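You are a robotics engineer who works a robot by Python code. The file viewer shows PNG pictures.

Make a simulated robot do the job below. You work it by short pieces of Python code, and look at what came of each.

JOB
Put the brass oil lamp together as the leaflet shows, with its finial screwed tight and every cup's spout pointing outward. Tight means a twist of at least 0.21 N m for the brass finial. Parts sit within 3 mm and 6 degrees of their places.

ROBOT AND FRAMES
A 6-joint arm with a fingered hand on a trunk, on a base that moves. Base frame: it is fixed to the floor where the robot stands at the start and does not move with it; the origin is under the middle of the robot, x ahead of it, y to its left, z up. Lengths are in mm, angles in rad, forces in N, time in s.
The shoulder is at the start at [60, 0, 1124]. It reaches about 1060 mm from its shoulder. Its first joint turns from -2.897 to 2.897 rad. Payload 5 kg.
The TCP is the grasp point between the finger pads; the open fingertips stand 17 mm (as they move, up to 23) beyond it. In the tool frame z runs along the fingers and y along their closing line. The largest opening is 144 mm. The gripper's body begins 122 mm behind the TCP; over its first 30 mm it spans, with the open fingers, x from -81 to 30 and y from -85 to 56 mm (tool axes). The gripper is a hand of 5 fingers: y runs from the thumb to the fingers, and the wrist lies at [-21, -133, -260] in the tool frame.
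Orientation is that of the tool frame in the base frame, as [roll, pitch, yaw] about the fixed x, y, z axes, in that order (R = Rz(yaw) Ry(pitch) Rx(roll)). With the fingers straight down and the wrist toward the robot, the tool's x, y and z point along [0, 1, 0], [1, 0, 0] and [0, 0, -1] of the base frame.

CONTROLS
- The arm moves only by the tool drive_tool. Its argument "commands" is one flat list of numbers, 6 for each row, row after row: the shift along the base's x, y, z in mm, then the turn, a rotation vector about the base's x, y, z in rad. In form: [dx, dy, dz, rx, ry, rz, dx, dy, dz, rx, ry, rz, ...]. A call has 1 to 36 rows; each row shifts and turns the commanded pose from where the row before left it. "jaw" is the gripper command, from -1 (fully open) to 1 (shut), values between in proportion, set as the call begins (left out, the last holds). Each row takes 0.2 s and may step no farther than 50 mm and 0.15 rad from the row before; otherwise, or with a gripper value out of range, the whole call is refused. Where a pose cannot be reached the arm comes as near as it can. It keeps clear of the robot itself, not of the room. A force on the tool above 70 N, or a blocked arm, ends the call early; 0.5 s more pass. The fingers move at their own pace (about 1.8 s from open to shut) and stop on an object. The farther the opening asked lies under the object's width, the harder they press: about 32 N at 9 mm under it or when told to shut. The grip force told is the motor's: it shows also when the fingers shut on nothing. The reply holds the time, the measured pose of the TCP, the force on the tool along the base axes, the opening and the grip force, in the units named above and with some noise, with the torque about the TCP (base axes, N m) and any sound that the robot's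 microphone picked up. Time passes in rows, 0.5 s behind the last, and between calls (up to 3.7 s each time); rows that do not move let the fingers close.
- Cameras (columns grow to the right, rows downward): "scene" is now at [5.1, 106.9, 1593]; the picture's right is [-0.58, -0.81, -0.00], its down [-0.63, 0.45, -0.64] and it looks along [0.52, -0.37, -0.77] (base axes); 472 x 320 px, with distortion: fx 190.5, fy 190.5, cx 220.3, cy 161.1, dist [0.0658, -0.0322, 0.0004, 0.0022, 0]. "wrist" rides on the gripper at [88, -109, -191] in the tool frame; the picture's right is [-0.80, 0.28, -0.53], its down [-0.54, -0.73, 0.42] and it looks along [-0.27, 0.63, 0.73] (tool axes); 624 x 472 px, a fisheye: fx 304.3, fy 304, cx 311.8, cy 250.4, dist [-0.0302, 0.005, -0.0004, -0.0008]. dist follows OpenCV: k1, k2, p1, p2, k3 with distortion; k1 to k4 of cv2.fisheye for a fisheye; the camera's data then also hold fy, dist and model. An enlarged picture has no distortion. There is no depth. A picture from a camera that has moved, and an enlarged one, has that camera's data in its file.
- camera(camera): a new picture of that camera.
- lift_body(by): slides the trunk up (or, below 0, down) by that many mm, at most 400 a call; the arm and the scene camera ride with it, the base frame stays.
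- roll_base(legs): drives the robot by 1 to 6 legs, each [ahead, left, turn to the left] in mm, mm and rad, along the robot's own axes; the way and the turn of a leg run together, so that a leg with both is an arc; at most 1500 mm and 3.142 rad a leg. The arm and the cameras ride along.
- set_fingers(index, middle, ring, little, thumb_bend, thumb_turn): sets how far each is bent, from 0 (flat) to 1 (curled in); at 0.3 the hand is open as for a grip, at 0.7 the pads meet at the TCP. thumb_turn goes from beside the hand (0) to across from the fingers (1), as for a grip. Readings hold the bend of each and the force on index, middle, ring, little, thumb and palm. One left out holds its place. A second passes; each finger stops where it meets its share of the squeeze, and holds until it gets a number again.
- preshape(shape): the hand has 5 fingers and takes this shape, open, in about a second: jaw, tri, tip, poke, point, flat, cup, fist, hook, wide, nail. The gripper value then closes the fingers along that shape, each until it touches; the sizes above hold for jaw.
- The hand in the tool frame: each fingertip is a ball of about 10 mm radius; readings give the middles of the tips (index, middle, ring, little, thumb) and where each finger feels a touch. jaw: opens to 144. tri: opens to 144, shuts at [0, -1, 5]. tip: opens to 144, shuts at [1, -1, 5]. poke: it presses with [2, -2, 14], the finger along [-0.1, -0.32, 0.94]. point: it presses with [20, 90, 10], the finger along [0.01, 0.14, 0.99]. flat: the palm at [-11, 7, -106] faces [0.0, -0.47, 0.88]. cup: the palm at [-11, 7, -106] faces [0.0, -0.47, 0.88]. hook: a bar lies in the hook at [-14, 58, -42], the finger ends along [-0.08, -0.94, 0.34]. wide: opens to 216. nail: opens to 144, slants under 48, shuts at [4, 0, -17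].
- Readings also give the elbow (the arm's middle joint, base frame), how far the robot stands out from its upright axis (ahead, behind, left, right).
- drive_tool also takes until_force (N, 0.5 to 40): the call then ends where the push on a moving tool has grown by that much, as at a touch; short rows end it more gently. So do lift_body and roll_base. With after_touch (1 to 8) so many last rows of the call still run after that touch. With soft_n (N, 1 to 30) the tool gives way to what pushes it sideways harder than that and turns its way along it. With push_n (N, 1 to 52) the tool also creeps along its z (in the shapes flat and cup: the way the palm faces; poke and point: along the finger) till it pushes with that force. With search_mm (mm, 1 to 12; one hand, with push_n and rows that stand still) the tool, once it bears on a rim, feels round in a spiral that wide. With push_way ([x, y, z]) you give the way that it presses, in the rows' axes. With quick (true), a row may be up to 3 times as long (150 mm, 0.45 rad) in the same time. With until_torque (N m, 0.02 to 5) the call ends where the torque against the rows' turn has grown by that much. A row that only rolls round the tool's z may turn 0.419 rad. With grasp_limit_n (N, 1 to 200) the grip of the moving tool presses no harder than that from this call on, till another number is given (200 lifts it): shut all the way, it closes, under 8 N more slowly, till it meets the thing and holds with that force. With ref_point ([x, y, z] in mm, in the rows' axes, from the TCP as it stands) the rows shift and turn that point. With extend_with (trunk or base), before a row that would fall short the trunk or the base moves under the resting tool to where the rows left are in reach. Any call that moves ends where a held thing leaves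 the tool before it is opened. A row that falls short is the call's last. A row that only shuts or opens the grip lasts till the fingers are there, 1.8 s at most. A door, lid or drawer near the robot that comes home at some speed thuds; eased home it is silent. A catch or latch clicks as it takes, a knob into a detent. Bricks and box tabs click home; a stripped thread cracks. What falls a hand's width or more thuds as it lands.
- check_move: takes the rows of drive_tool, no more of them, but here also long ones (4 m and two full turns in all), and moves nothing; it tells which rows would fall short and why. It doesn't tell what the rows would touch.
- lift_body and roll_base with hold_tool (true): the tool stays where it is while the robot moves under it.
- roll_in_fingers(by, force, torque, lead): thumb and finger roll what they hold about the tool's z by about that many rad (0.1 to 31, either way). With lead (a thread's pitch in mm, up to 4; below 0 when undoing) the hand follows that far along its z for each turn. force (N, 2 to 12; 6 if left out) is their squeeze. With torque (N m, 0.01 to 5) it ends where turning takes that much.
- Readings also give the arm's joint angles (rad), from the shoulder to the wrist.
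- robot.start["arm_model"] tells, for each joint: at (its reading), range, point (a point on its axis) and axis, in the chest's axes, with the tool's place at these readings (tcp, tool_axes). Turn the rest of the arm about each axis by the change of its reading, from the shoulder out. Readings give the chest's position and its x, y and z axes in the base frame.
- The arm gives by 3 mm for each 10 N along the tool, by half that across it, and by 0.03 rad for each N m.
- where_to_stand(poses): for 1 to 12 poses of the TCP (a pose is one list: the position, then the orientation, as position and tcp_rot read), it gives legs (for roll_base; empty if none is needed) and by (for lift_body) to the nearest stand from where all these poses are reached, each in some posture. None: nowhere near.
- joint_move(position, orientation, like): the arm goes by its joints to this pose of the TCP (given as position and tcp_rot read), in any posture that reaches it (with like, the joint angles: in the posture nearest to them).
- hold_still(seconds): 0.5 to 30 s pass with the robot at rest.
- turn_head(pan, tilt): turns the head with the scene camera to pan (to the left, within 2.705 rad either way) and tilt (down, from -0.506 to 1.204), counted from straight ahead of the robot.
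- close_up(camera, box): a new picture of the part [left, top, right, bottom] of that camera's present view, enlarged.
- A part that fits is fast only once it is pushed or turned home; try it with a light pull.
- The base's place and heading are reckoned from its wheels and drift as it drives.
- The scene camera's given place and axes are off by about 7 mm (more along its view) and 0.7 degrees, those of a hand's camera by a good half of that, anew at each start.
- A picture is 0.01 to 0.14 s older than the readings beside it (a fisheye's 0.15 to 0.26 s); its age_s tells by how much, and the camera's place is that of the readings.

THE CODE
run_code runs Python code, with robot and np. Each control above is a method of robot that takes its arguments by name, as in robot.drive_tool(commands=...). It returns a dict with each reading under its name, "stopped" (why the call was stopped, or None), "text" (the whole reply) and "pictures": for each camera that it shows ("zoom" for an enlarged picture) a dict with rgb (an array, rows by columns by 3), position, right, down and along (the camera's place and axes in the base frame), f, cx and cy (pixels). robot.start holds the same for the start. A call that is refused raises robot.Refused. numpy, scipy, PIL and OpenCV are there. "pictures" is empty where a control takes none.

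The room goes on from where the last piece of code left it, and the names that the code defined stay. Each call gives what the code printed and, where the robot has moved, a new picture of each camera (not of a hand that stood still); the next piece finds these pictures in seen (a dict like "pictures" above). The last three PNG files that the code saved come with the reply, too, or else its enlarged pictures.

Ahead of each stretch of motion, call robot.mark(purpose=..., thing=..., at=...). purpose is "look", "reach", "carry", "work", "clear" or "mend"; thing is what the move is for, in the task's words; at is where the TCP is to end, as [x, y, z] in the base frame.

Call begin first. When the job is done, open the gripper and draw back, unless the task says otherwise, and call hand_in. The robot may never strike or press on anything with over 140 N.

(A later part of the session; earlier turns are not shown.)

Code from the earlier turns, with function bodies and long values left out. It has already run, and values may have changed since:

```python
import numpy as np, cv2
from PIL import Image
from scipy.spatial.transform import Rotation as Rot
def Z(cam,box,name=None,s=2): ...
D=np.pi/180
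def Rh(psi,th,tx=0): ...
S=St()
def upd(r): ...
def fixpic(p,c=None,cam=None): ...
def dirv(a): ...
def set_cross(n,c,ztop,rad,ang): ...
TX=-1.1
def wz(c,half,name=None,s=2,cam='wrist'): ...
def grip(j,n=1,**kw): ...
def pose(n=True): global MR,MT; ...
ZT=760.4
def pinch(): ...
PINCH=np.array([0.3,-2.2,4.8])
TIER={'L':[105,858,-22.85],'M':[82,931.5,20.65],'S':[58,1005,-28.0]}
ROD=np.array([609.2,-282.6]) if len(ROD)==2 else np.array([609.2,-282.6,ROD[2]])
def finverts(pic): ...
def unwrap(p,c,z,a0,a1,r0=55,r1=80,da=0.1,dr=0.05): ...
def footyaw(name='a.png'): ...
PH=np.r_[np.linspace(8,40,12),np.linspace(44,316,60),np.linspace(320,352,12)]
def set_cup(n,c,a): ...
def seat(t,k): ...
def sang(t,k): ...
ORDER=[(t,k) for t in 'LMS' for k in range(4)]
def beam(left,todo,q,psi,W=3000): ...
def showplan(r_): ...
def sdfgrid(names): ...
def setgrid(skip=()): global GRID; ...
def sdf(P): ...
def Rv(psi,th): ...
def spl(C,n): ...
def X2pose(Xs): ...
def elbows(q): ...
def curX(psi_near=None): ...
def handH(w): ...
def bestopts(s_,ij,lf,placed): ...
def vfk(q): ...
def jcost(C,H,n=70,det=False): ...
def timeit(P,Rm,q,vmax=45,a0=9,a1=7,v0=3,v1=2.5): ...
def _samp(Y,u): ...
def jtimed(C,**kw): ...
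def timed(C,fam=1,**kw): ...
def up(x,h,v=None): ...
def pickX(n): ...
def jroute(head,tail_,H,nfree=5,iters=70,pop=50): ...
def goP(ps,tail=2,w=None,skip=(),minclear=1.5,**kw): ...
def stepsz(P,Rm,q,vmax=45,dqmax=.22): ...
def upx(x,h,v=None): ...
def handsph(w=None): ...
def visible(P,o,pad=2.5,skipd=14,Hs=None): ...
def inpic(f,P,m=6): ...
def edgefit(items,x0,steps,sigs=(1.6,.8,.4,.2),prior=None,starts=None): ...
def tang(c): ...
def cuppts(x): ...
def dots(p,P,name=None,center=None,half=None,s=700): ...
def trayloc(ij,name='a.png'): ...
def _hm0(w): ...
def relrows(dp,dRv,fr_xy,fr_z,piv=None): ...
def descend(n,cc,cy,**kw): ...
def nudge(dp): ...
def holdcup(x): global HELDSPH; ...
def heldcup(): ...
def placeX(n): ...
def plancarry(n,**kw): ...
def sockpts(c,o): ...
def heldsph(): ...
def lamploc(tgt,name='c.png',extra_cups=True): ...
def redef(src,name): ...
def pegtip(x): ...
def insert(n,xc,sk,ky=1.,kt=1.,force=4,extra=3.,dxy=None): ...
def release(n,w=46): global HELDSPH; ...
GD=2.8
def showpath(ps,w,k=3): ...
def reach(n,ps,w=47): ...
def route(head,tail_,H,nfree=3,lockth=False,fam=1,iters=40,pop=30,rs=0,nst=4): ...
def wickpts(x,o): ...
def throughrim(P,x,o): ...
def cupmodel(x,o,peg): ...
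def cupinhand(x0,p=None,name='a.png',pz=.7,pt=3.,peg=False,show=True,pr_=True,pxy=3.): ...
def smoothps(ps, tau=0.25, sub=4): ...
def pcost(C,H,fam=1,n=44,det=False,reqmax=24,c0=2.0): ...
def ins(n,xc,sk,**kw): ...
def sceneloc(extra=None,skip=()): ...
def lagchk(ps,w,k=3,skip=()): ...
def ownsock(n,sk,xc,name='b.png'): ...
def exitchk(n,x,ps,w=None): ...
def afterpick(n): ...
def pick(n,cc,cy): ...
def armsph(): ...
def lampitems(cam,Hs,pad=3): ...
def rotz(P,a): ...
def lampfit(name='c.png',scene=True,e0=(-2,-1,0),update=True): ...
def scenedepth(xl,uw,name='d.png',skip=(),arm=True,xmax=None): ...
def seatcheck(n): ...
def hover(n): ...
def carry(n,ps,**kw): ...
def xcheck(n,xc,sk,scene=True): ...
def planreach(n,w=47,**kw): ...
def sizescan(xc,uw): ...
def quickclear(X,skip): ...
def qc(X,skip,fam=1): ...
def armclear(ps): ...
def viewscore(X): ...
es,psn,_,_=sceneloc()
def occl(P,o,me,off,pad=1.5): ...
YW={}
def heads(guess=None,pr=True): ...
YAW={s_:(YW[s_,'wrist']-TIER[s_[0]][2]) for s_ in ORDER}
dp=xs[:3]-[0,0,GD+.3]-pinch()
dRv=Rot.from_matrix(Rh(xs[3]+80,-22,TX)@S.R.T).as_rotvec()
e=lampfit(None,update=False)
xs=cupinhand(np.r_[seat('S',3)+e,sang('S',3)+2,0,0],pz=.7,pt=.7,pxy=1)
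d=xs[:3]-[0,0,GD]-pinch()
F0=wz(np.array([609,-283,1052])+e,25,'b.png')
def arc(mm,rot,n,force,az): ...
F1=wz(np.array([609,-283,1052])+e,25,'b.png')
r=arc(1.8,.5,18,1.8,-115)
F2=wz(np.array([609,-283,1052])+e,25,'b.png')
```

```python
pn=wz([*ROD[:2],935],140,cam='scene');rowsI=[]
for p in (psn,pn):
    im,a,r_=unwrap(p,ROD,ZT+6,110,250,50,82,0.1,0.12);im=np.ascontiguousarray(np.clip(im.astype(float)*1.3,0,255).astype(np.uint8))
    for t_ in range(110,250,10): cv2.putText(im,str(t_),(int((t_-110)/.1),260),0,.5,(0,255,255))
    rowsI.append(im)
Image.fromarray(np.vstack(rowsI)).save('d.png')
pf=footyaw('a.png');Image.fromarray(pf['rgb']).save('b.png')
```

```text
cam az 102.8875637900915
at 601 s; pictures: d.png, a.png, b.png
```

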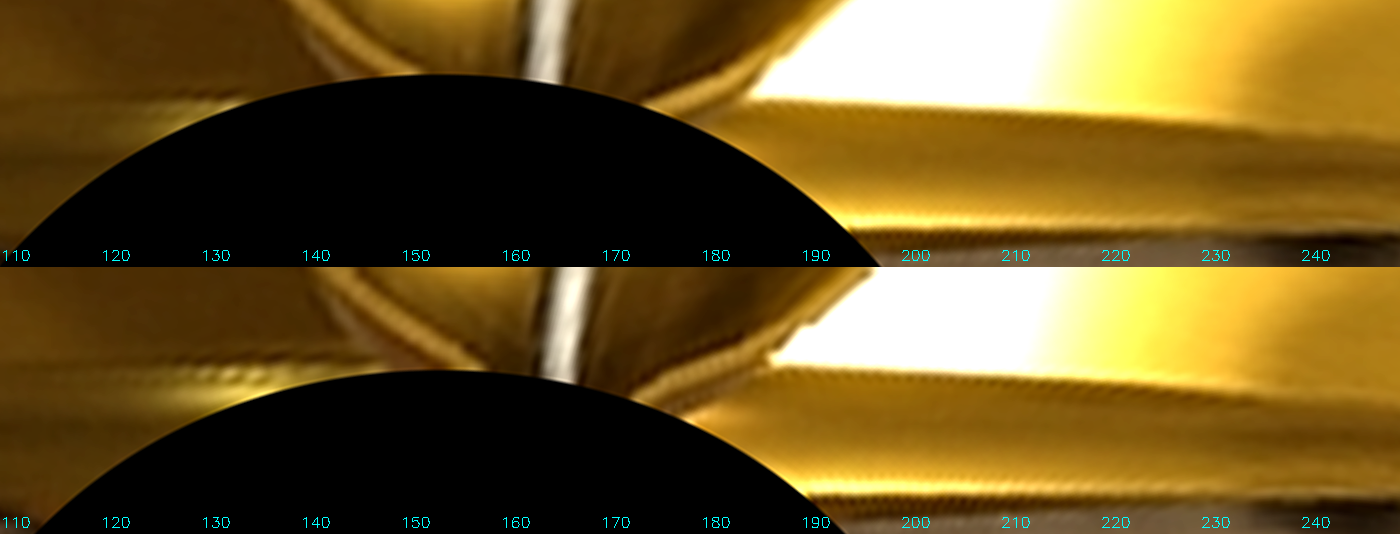

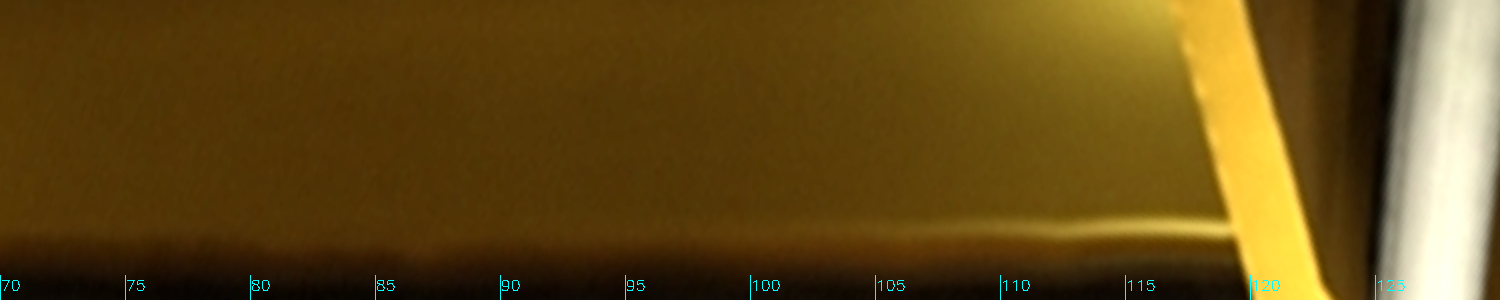

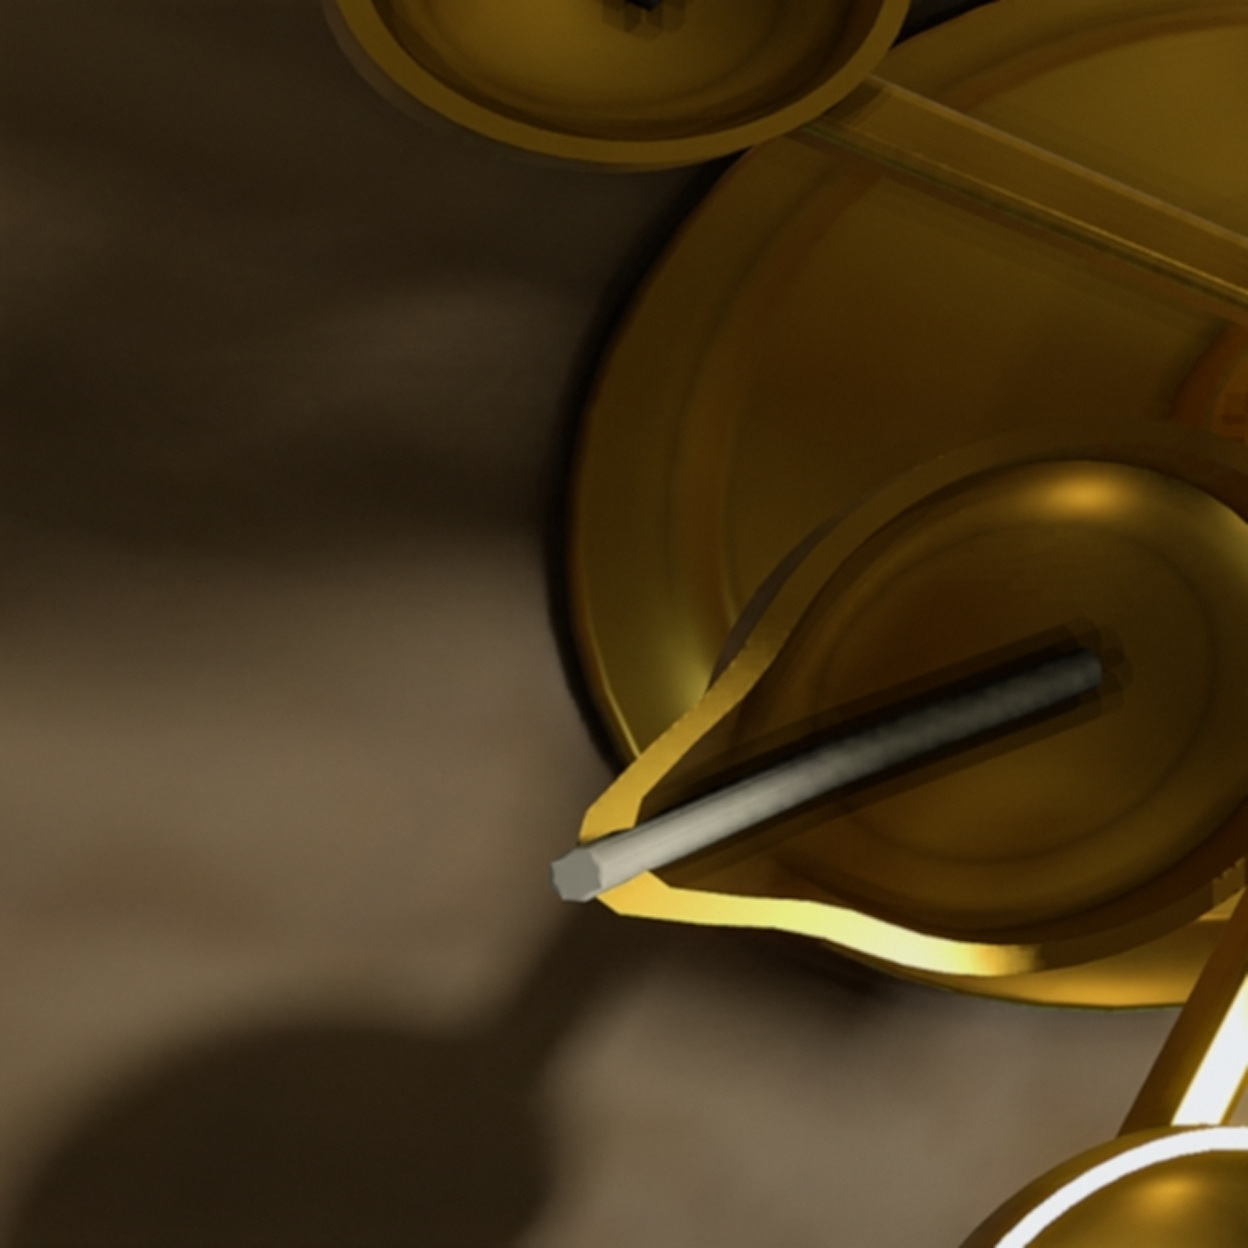

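```python
print({k:v for k,v in S.last.items() if k not in ('pictures','text')})
print(pose())
print(curX(324))
```

```text
{'stopped': None, 'time_s': 601.0, 'position': [586.5, -334.3, 1025.3], 'tcp_rot': [3.126, 0.385, 1.006], 'wrist_force': [-4.2, 1.4, -0.4], 'mean force': [-3.12, 2.14, -0.36], 'ft_torque': [0.05, 0.09, -0.03], 'width': 36.8, 'grip_force': 9.9, 'shape': 'tip', 'bend': [0.61, 1.0, 1.0, 1.0, 0.59, 1.0], 'finger forces': [6.3, 0.0, 0.1, 0.0, 10.1, 0.1], 'fingertips': [[0.4, 27.0, 4.7], [-12.0, -2.9, -82.7], [-35.8, -6.6, -92.3], [-51.2, -6.9, -100.0], [-0.3, -29.9, 3.8]], 'touch': [[-0.6, 18.9, 4.9], None, None, None, [1.2, -21.4, 2.2]], 'joint angles': [-0.218, -0.082, 0.0, 2.269, -1.21, 0.867, 0.848], 'elbow': [155.5, -183.1, 1478.3], "joints allow a turn about the tool's z of": [3.316, -0.349], 'trunk travel left (down, up)': [-533.0, 57.0], 'robot x, y, heading': [84.1, -165.4, -0.252], 'stands out': [597.0, 319.0, 319.0, 319.0], 'chest position': [86.1, -167.6, 1123.0], 'chest axes': [[0.9675, -0.2529, -0.0003], [0.2529, 0.9675, -0.0006], [0.0004, 0.0005, 1.0]], 'head pan, tilt': [-0.201, 0.881]}
(array([ 586.83, -334.28, 1024.92]), array([[ 0.5 ,  0.85, -0.19],
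       [ 0.78, -0.53, -0.32],
       [-0.37,  0.01, -0.93]]))
[ 586.75 -335.85 1020.2   327.57  -21.93]
at 601 s; pictures: none, as the robot has not moved
```

```python
TIER['S'][2]=-25.4;TIER['M'][2]=22.85;TIER['L'][2]=-21.4
for t in 'LMS': set_cross('s_'+t,ROD,TIER[t][1],TIER[t][0],TIER[t][2])
for s_ in ORDER[:-1]: set_cup('p_%s%d'%s_,seat(*s_),sang(*s_))
r=release(11)
setgrid()
print(heads())
x=seatcheck(11)
```

```text
w 43.5 [0.1, 0.0, 0.0, 0.0, 0.2, 0.0] [-1.0, 0.5, 0.7] []
L [1, 2] heading -21.48 radius 104.9 centre 608.6 -283.0 azimuths [-21.01, -21.23] spouts [-0.7, 2.2]
M [1, 2] heading 23.34 radius 82.2 centre 609.6 -283.7 azimuths [23.54, 23.86] spouts [-2.6, 0.3]
S [1, 2] heading -25.16 radius 58.2 centre 610.7 -283.3 azimuths [-26.36, -25.26] spouts [-1.5, 1.6]
{'L': np.float64(-21.48458766482941), 'M': np.float64(23.33774862022444), 'S': np.float64(-25.15915780898475)}
wrist ['L1', 'L2', 'L3', 'M0', 'M1', 'S0', 'S1', 'S2', 'S3'] scene ['L1', 'L2', 'L3', 'M1', 'M2', 'S1', 'S2'] e [ 0.09 -0.73  2.25] headings [ 0.16  0.42 -0.04] scene off [ 0.27 -0.75]
cup [ 585.23 -336.42 1024.73 -114.65    0.33    0.45] score 1.67 n 144
off seat [ 0.82 -0.69 -0.02] yaw err 0.7
at 602 s; pictures: scene, wrist, a.png
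```

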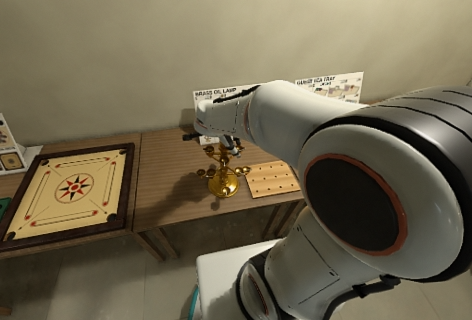

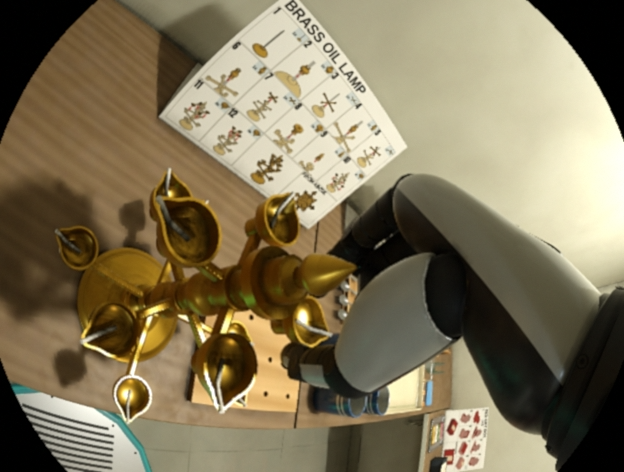

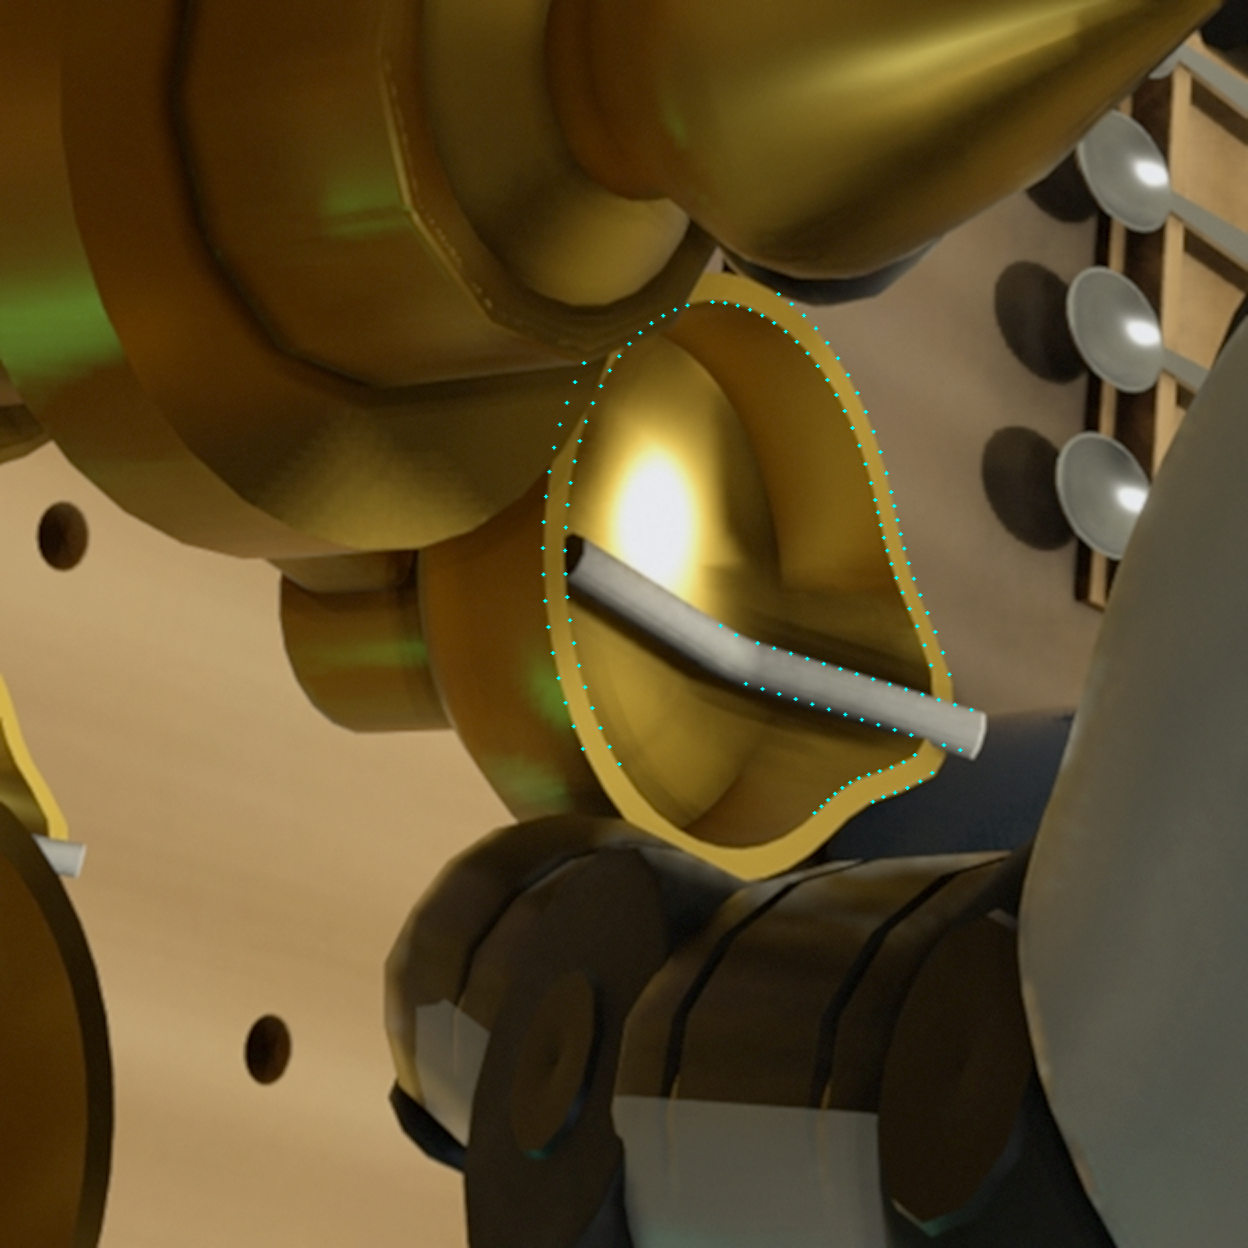

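```python
TIER['S'][2]=-25.3;TIER['M'][2]=23.25;TIER['L'][2]=-21.3
for t in 'LMS': set_cross('s_'+t,ROD,TIER[t][1],TIER[t][0],TIER[t][2])
for s_ in ORDER: set_cup('p_%s%d'%s_,seat(*s_),sang(*s_))
setgrid()
x0=curX(324);x1=np.array([525,-305,1205,316,-8.])
C=route([x0,upx(x0,12),x0+[-1,-1,28,0,0]],[x1-[0,0,20,0,0],x1-[0,0,8,0,0],x1],handH(46),nfree=3,iters=50)
ps=timed(C,a0=9,a1=9);showpath(ps,46,1)
```

```text
[np.float64(6.9), np.float64(7.0), np.float64(7.1), np.float64(7.3)] 6.8 {'L': 6.4, 'pen': 0.0, 'sm': 0.4, 'viol': 0.0, 'marg': 0.29, 'q5': (0.86, 1.3), 'zmax': 1205, 'arm': 23}
[ 587. -336. 1021.] -32 (-0.8, 'p_S3', 'ttip', 0)
[ 587. -336. 1029.] -32 (1.2, 'p_S3', 'ttip', 0)
[ 586. -336. 1044.] -32 (14.6, 'p_S3', 'ttip', 0)
[ 578. -332. 1067.] -34 (35.9, 'p_S3', 'itip', 0)
[ 565. -325. 1097.] -36 (46.6, 's_fin', 'itip', 0)
[ 549. -317. 1132.] -39 (63.0, 's_fin', 'itip', 0)
[ 536. -310. 1161.] -42 (84.2, 's_fin', 'itip', 0)
[ 527. -306. 1183.] -43 (103.5, 's_fin', 'itip', 0)
[ 525. -305. 1198.] -44 (116.4, 's_fin', 'itip', 0)
[ 525. -305. 1205.] -44 (122.0, 's_fin', 'itip', 0)
at 602 s; pictures: none, as the robot has not moved
```

```python
print(x, pinch(), S.last['fingertips'][0], S.last['fingertips'][4])
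tI=S.p+S.R@np.array(S.last['fingertips'][0]);tT=S.p+S.R@np.array(S.last['fingertips'][4])
print(tI,tT,np.linalg.norm((tI-x[:3])[:2]),np.linalg.norm((tT-x[:3])[:2]))
for sh in (0,1,1.6):
    dv=-sh*np.r_[S.R[:2,1],0,0,0]
    C2=C.copy();C2[1]+=dv;C2[2]+=dv
    p2=timed(C2,a0=9,a1=9);print(sh);exitchk(11,x,p2)
```

```text
[ 585.23 -336.42 1024.73 -114.65    0.33    0.45] [ 587.97 -336.57 1022.29] [-0.4, 30.1, 6.5] [-1.2, -35.1, 4.3]
[ 612.22 -353.29 1021.6 ] [ 556.82 -318.85 1022.94] 31.820541974490002 33.40801482703812
0
cmd [-0.6, 0.3, 12.7, 33.4, 62.2, 95.0, 125.0]
lag [-0.6, 2.9, 15.4, 35.5, 63.0, 90.8, 118.0]
1
cmd [-0.6, 0.8, 13.0, 33.3, 62.4, 95.1, 125.1]
lag [-0.4, 3.2, 15.1, 35.5, 63.1, 90.9, 118.1]
1.6
cmd [-0.6, 1.1, 12.7, 33.3, 62.4, 95.1, 125.1]
lag [-0.3, 3.5, 15.0, 35.4, 63.1, 90.9, 118.1]
at 602 s; pictures: none, as the robot has not moved
```

```python
dv=-0.5*np.r_[S.R[:2,1],0,0,0]
C2=C.copy();C2[1]+=dv;C2[2]+=dv
ps=timed(C2,a0=9,a1=9)
print(armclear(ps) if 'armclear' in globals() else '')
robot.mark(purpose='clear',thing='brass oil lamp',at=list(ps[-1][0]))
r=goP(ps,tail=2)
print(heads())
e=lampfit('c.png',update=False)
wz([*ROD[:2],950],150,'a.png')
wz([*ROD[:2],930],190,'b.png',cam='scene')
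```

```text
[168, 174, 189, 213, 247, 289, 323, 347, 362, 368]
t 604.7 rows 11 smin 0.31 err [1.01 0.48 1.89] [-0.23  0.34  0.22] F [0.02, 0.13, 0.56] w 46.4 ff 0.0 0.1 q [-0.21 -0.45  0.    2.09 -0.94  1.31  0.46] stop: None []
L [1, 2, 3] heading -21.21 radius 105.0 centre 609.0 -283.0 azimuths [-20.91, -21.23, -21.34] spouts [-0.9, 1.7, 2.8]
M [1, 2] heading 23.29 radius 82.2 centre 609.5 -283.6 azimuths [23.53, 23.73] spouts [-2.3, 0.0]
S [0, 1, 2, 3] heading -25.32 radius 58.2 centre 610.6 -283.6 azimuths [-25.78, -26.38, -25.26, -23.85] spouts [1.5, -1.8, 1.5, 1.1]
{'L': np.float64(-21.21193471346018), 'M': np.float64(23.28884932766301), 'S': np.float64(-25.31578110698512)}
wrist ['L0', 'L1', 'L2', 'L3', 'M0', 'M1', 'M2', 'M3', 'S0', 'S1', 'S2', 'S3'] scene ['L1', 'L2', 'L3', 'M1', 'M2', 'S0', 'S1', 'S2', 'S3'] e [-0.56 -1.67  2.73] headings [ 0.02  0.06 -0.01] scene off [ 0.24 -0.9 ]
at 605 s; pictures: scene, wrist, c.png, a.png, b.png
```

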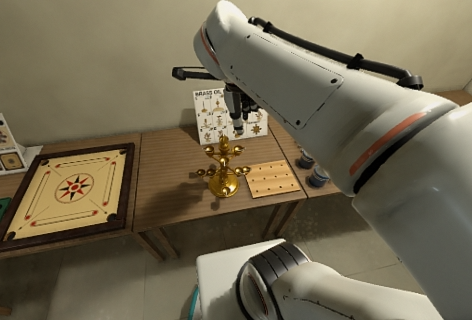

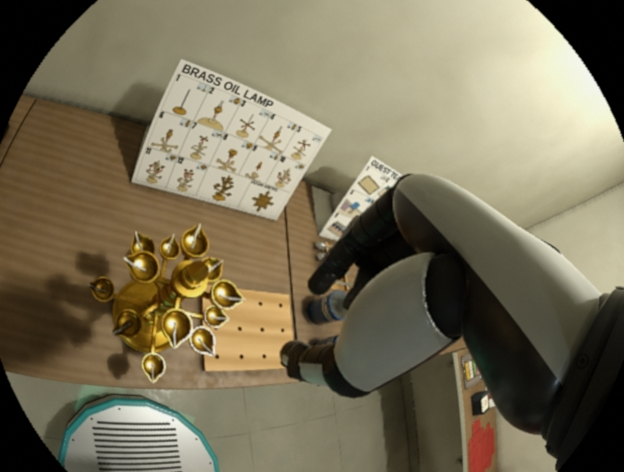

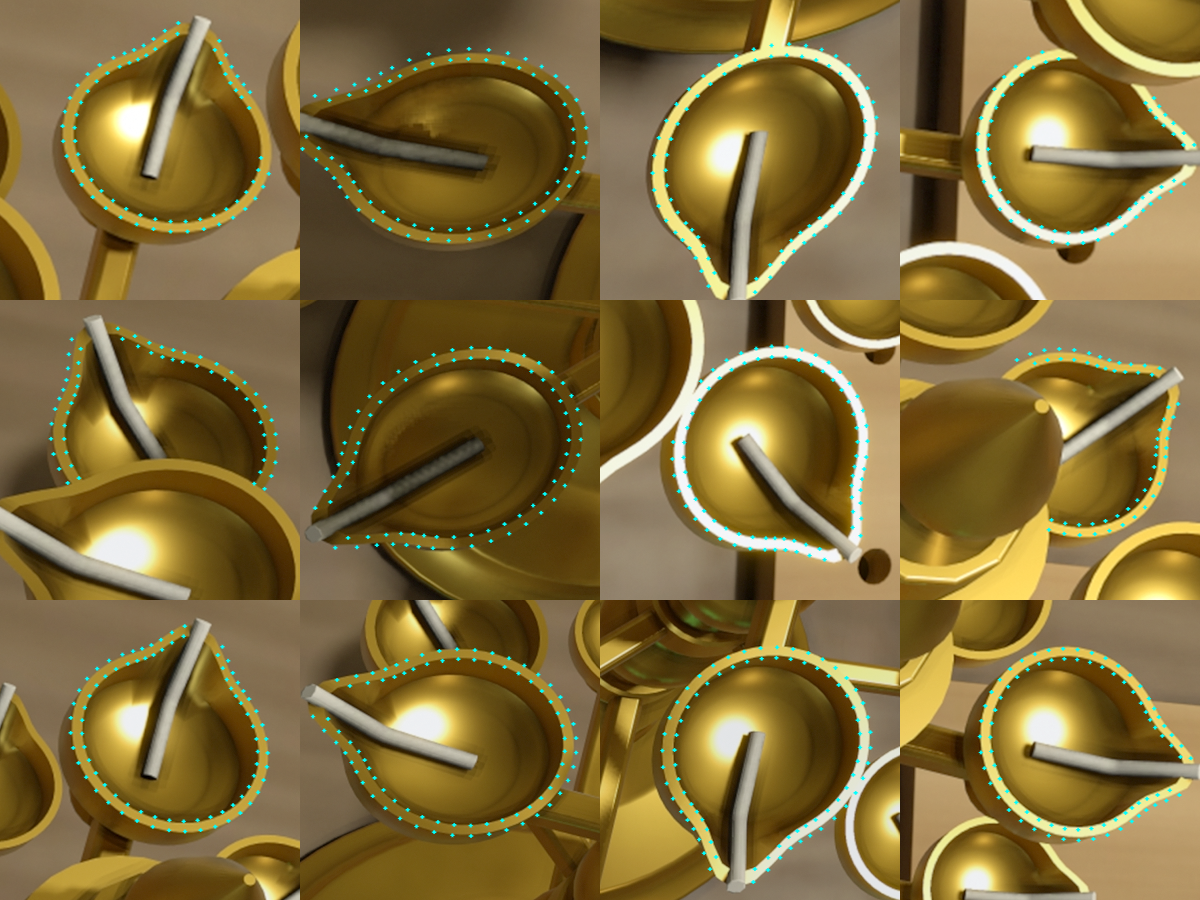

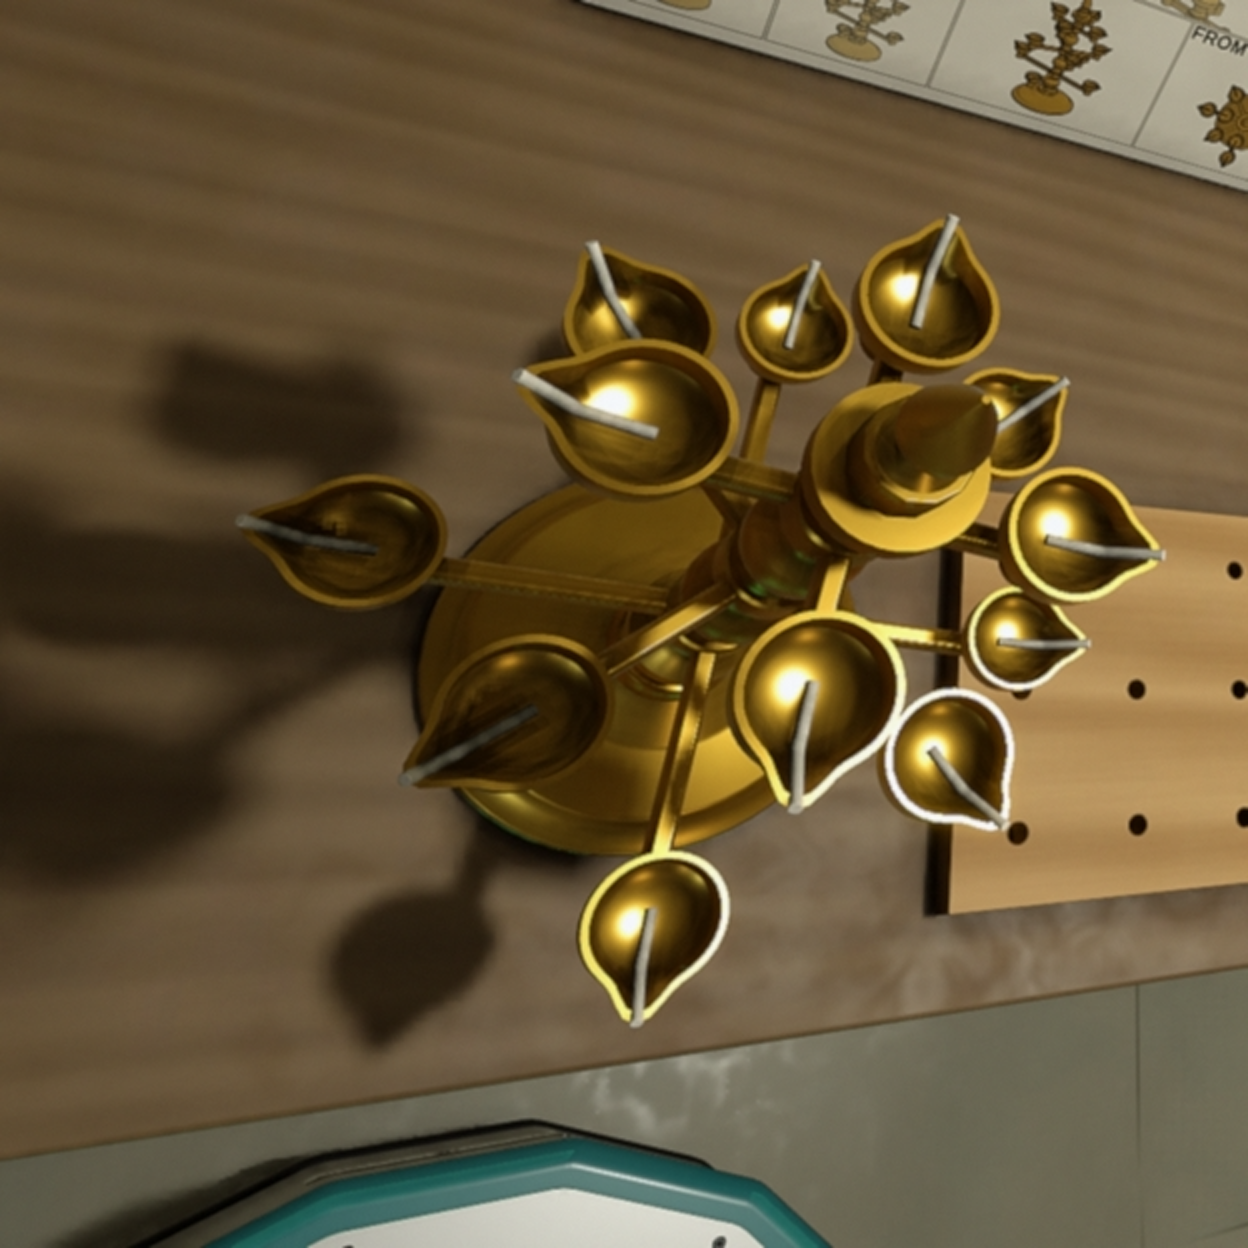

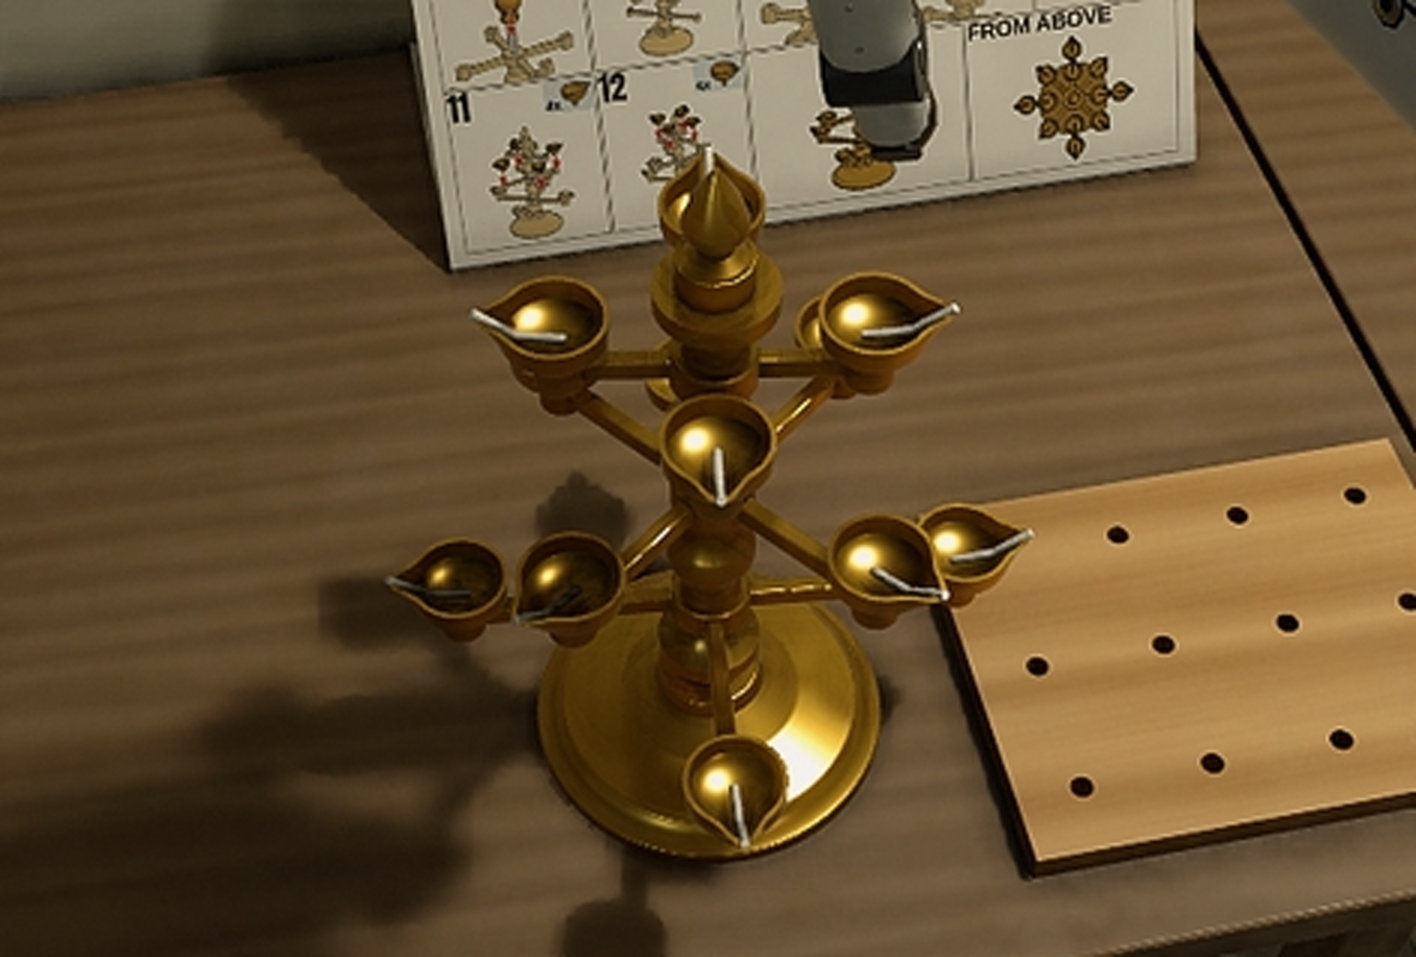

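```python
Hs=np.vstack([handsph()]);o=fixpic(robot.camera(camera='wrist')['pictures']['wrist'])['position']
for s_ in ORDER:
    c=seat(*s_)+e;xx=np.r_[c,YAW[s_]+TIER[s_[0]][2],0,0];P,_=cupmodel(xx,o,False)
    m=occl(P,o,s_,e);m[2*len(PH):2*len(PH)+48]&=throughrim(P[2*len(PH):2*len(PH)+48],xx,o)
    if m.sum()<60: print(s_,'hidden',m.sum());continue
    p=wz(c,45);fn=lambda y:(lambda a:(a[0][m],a[1][m]))(cupmodel(xx+[y[0],y[1],0,y[2],0,0],o,False))
    g=(-1.5,0,1.5);y,s=edgefit([(p,fn)],np.zeros(3),[.3,.3,1.],sigs=(.5,.3),starts=[(a,b,c_) for a in g for b in g for c_ in(-3,0,3)])
    print(s_,m.sum(),'off %.1f %.1f'%(y[0],y[1]),'spout vs arm %.1f'%((xx[3]+y[2]-TIER[s_[0]][2]-90*s_[1]+180)%360-180))
print(finverts(wz([609,-283,1052],30,'a.png')))
wz([609,-283,1045],45,'b.png',cam='scene')
Z('scene',[150,70,350,230],'c.png',1)
print(S.last['width'],S.last['finger forces'],S.last['position'])
```

```text
('L', 0) 207 off -0.2 0.1 spout vs arm -1.1
('L', 1) 214 off -1.0 -0.4 spout vs arm 0.0
('L', 2) 214 off -0.3 0.1 spout vs arm 1.8
('L', 3) 181 off 0.0 0.2 spout vs arm 2.3
('M', 0) 156 off 0.1 -0.2 spout vs arm -2.4
('M', 1) 213 off -0.4 -0.4 spout vs arm -2.0
('M', 2) 200 off -0.0 -0.3 spout vs arm 0.2
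('M', 3) 135 off -0.6 -0.3 spout vs arm 2.4
('S', 0) 215 off -0.3 -0.1 spout vs arm 1.4
('S', 1) 214 off 0.2 0.3 spout vs arm -0.8
('S', 2) 214 off 0.6 0.1 spout vs arm 1.8
('S', 3) 215 off 0.6 -0.2 spout vs arm 0.6
[(np.float64(21.28), [-0.35, -1.04, 2.22, 15.14]), (np.float64(21.37), [-0.22, -0.49, 3.7, 14.97]), (np.float64(21.21), [-0.27, -1.28, 30.68, 15.15]), (np.float64(23.28), [-0.55, -1.65, 32.39, 14.89])]
46.4 [0.0, 0.0, 0.0, 0.0, 0.1, 0.0] [525.1, -304.6, 1211.7]
at 605 s; pictures: a.png, b.png, c.png
```

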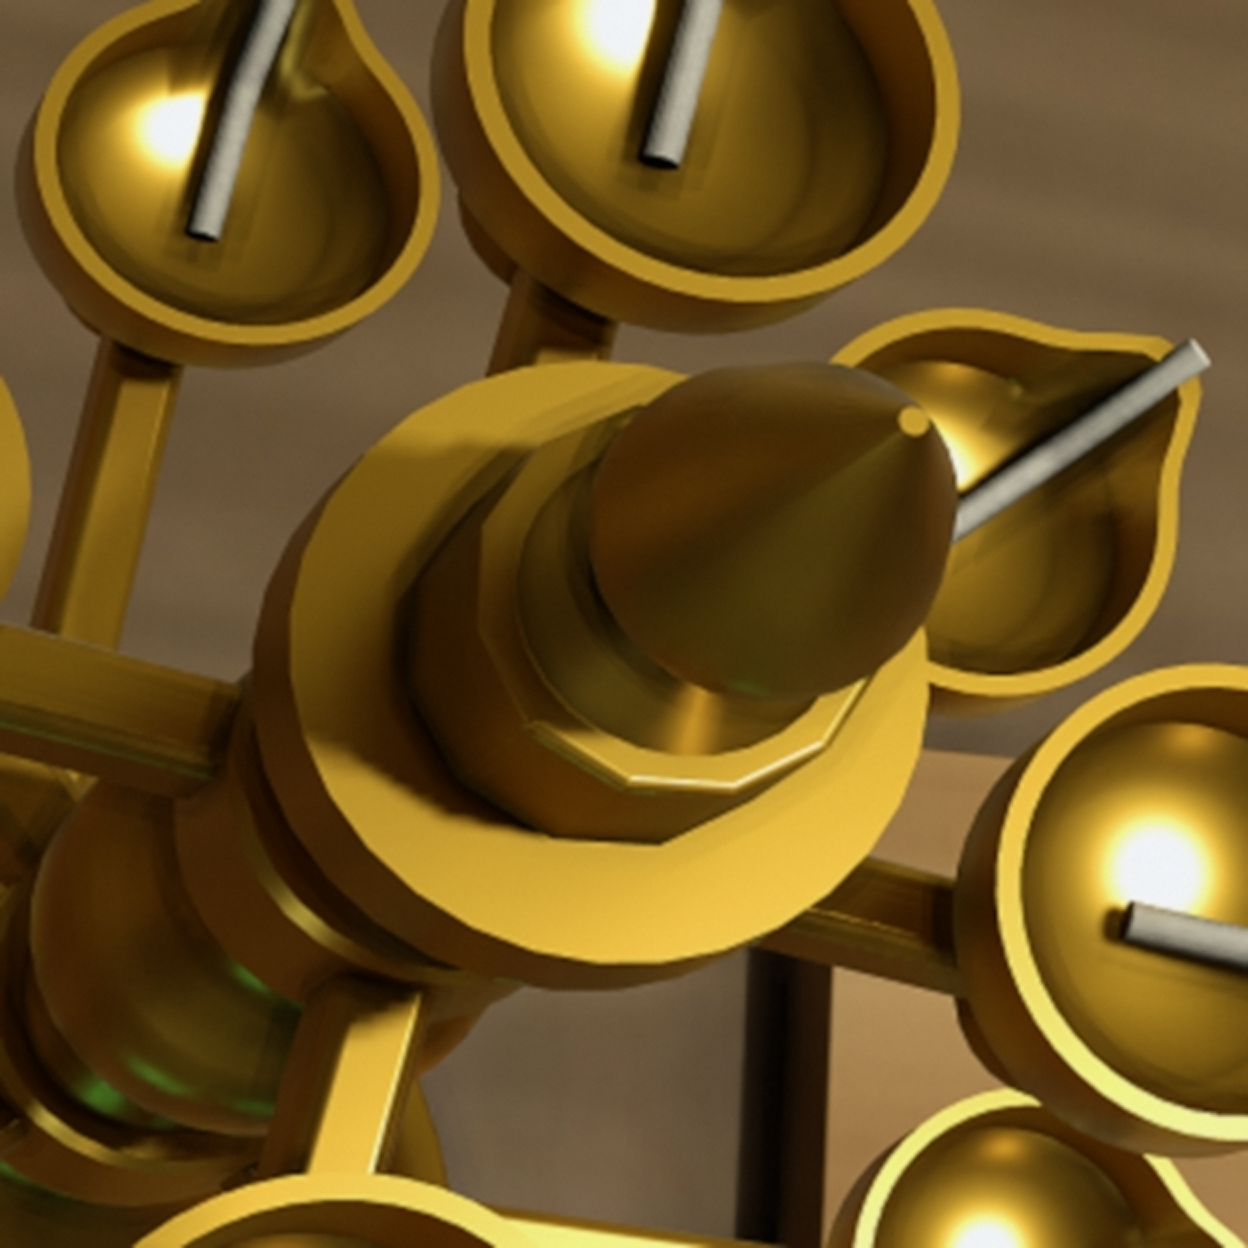

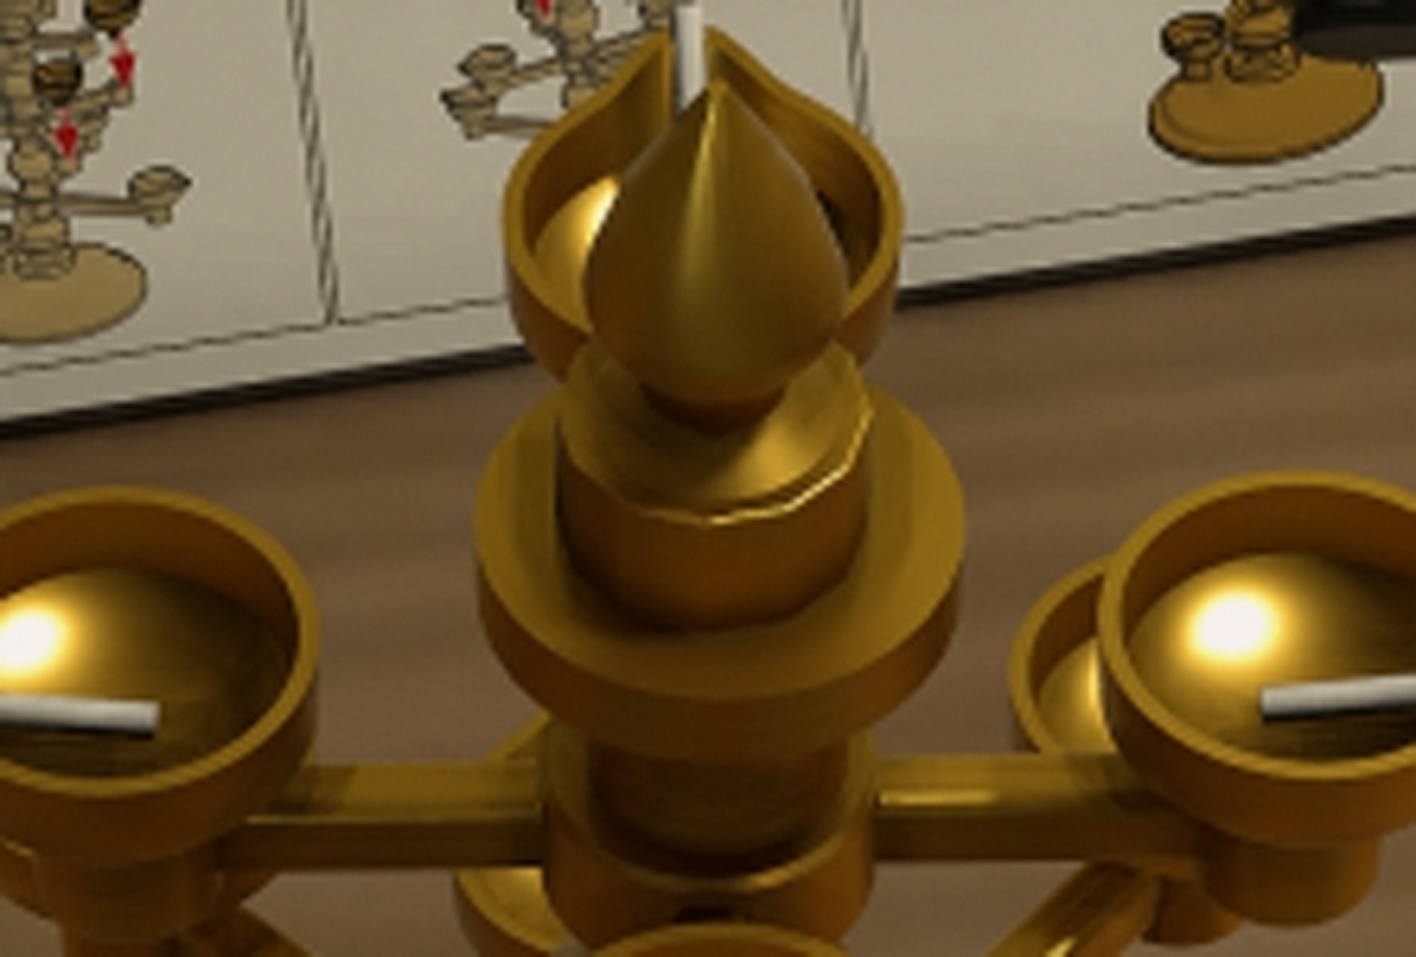

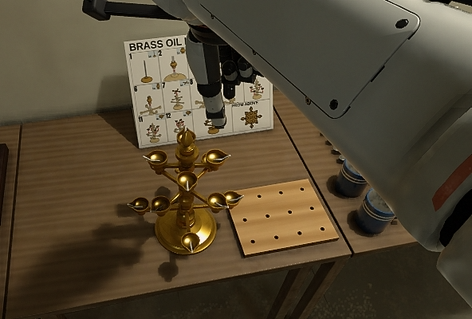

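Request:
hand_in()

```text
Handed in.
```

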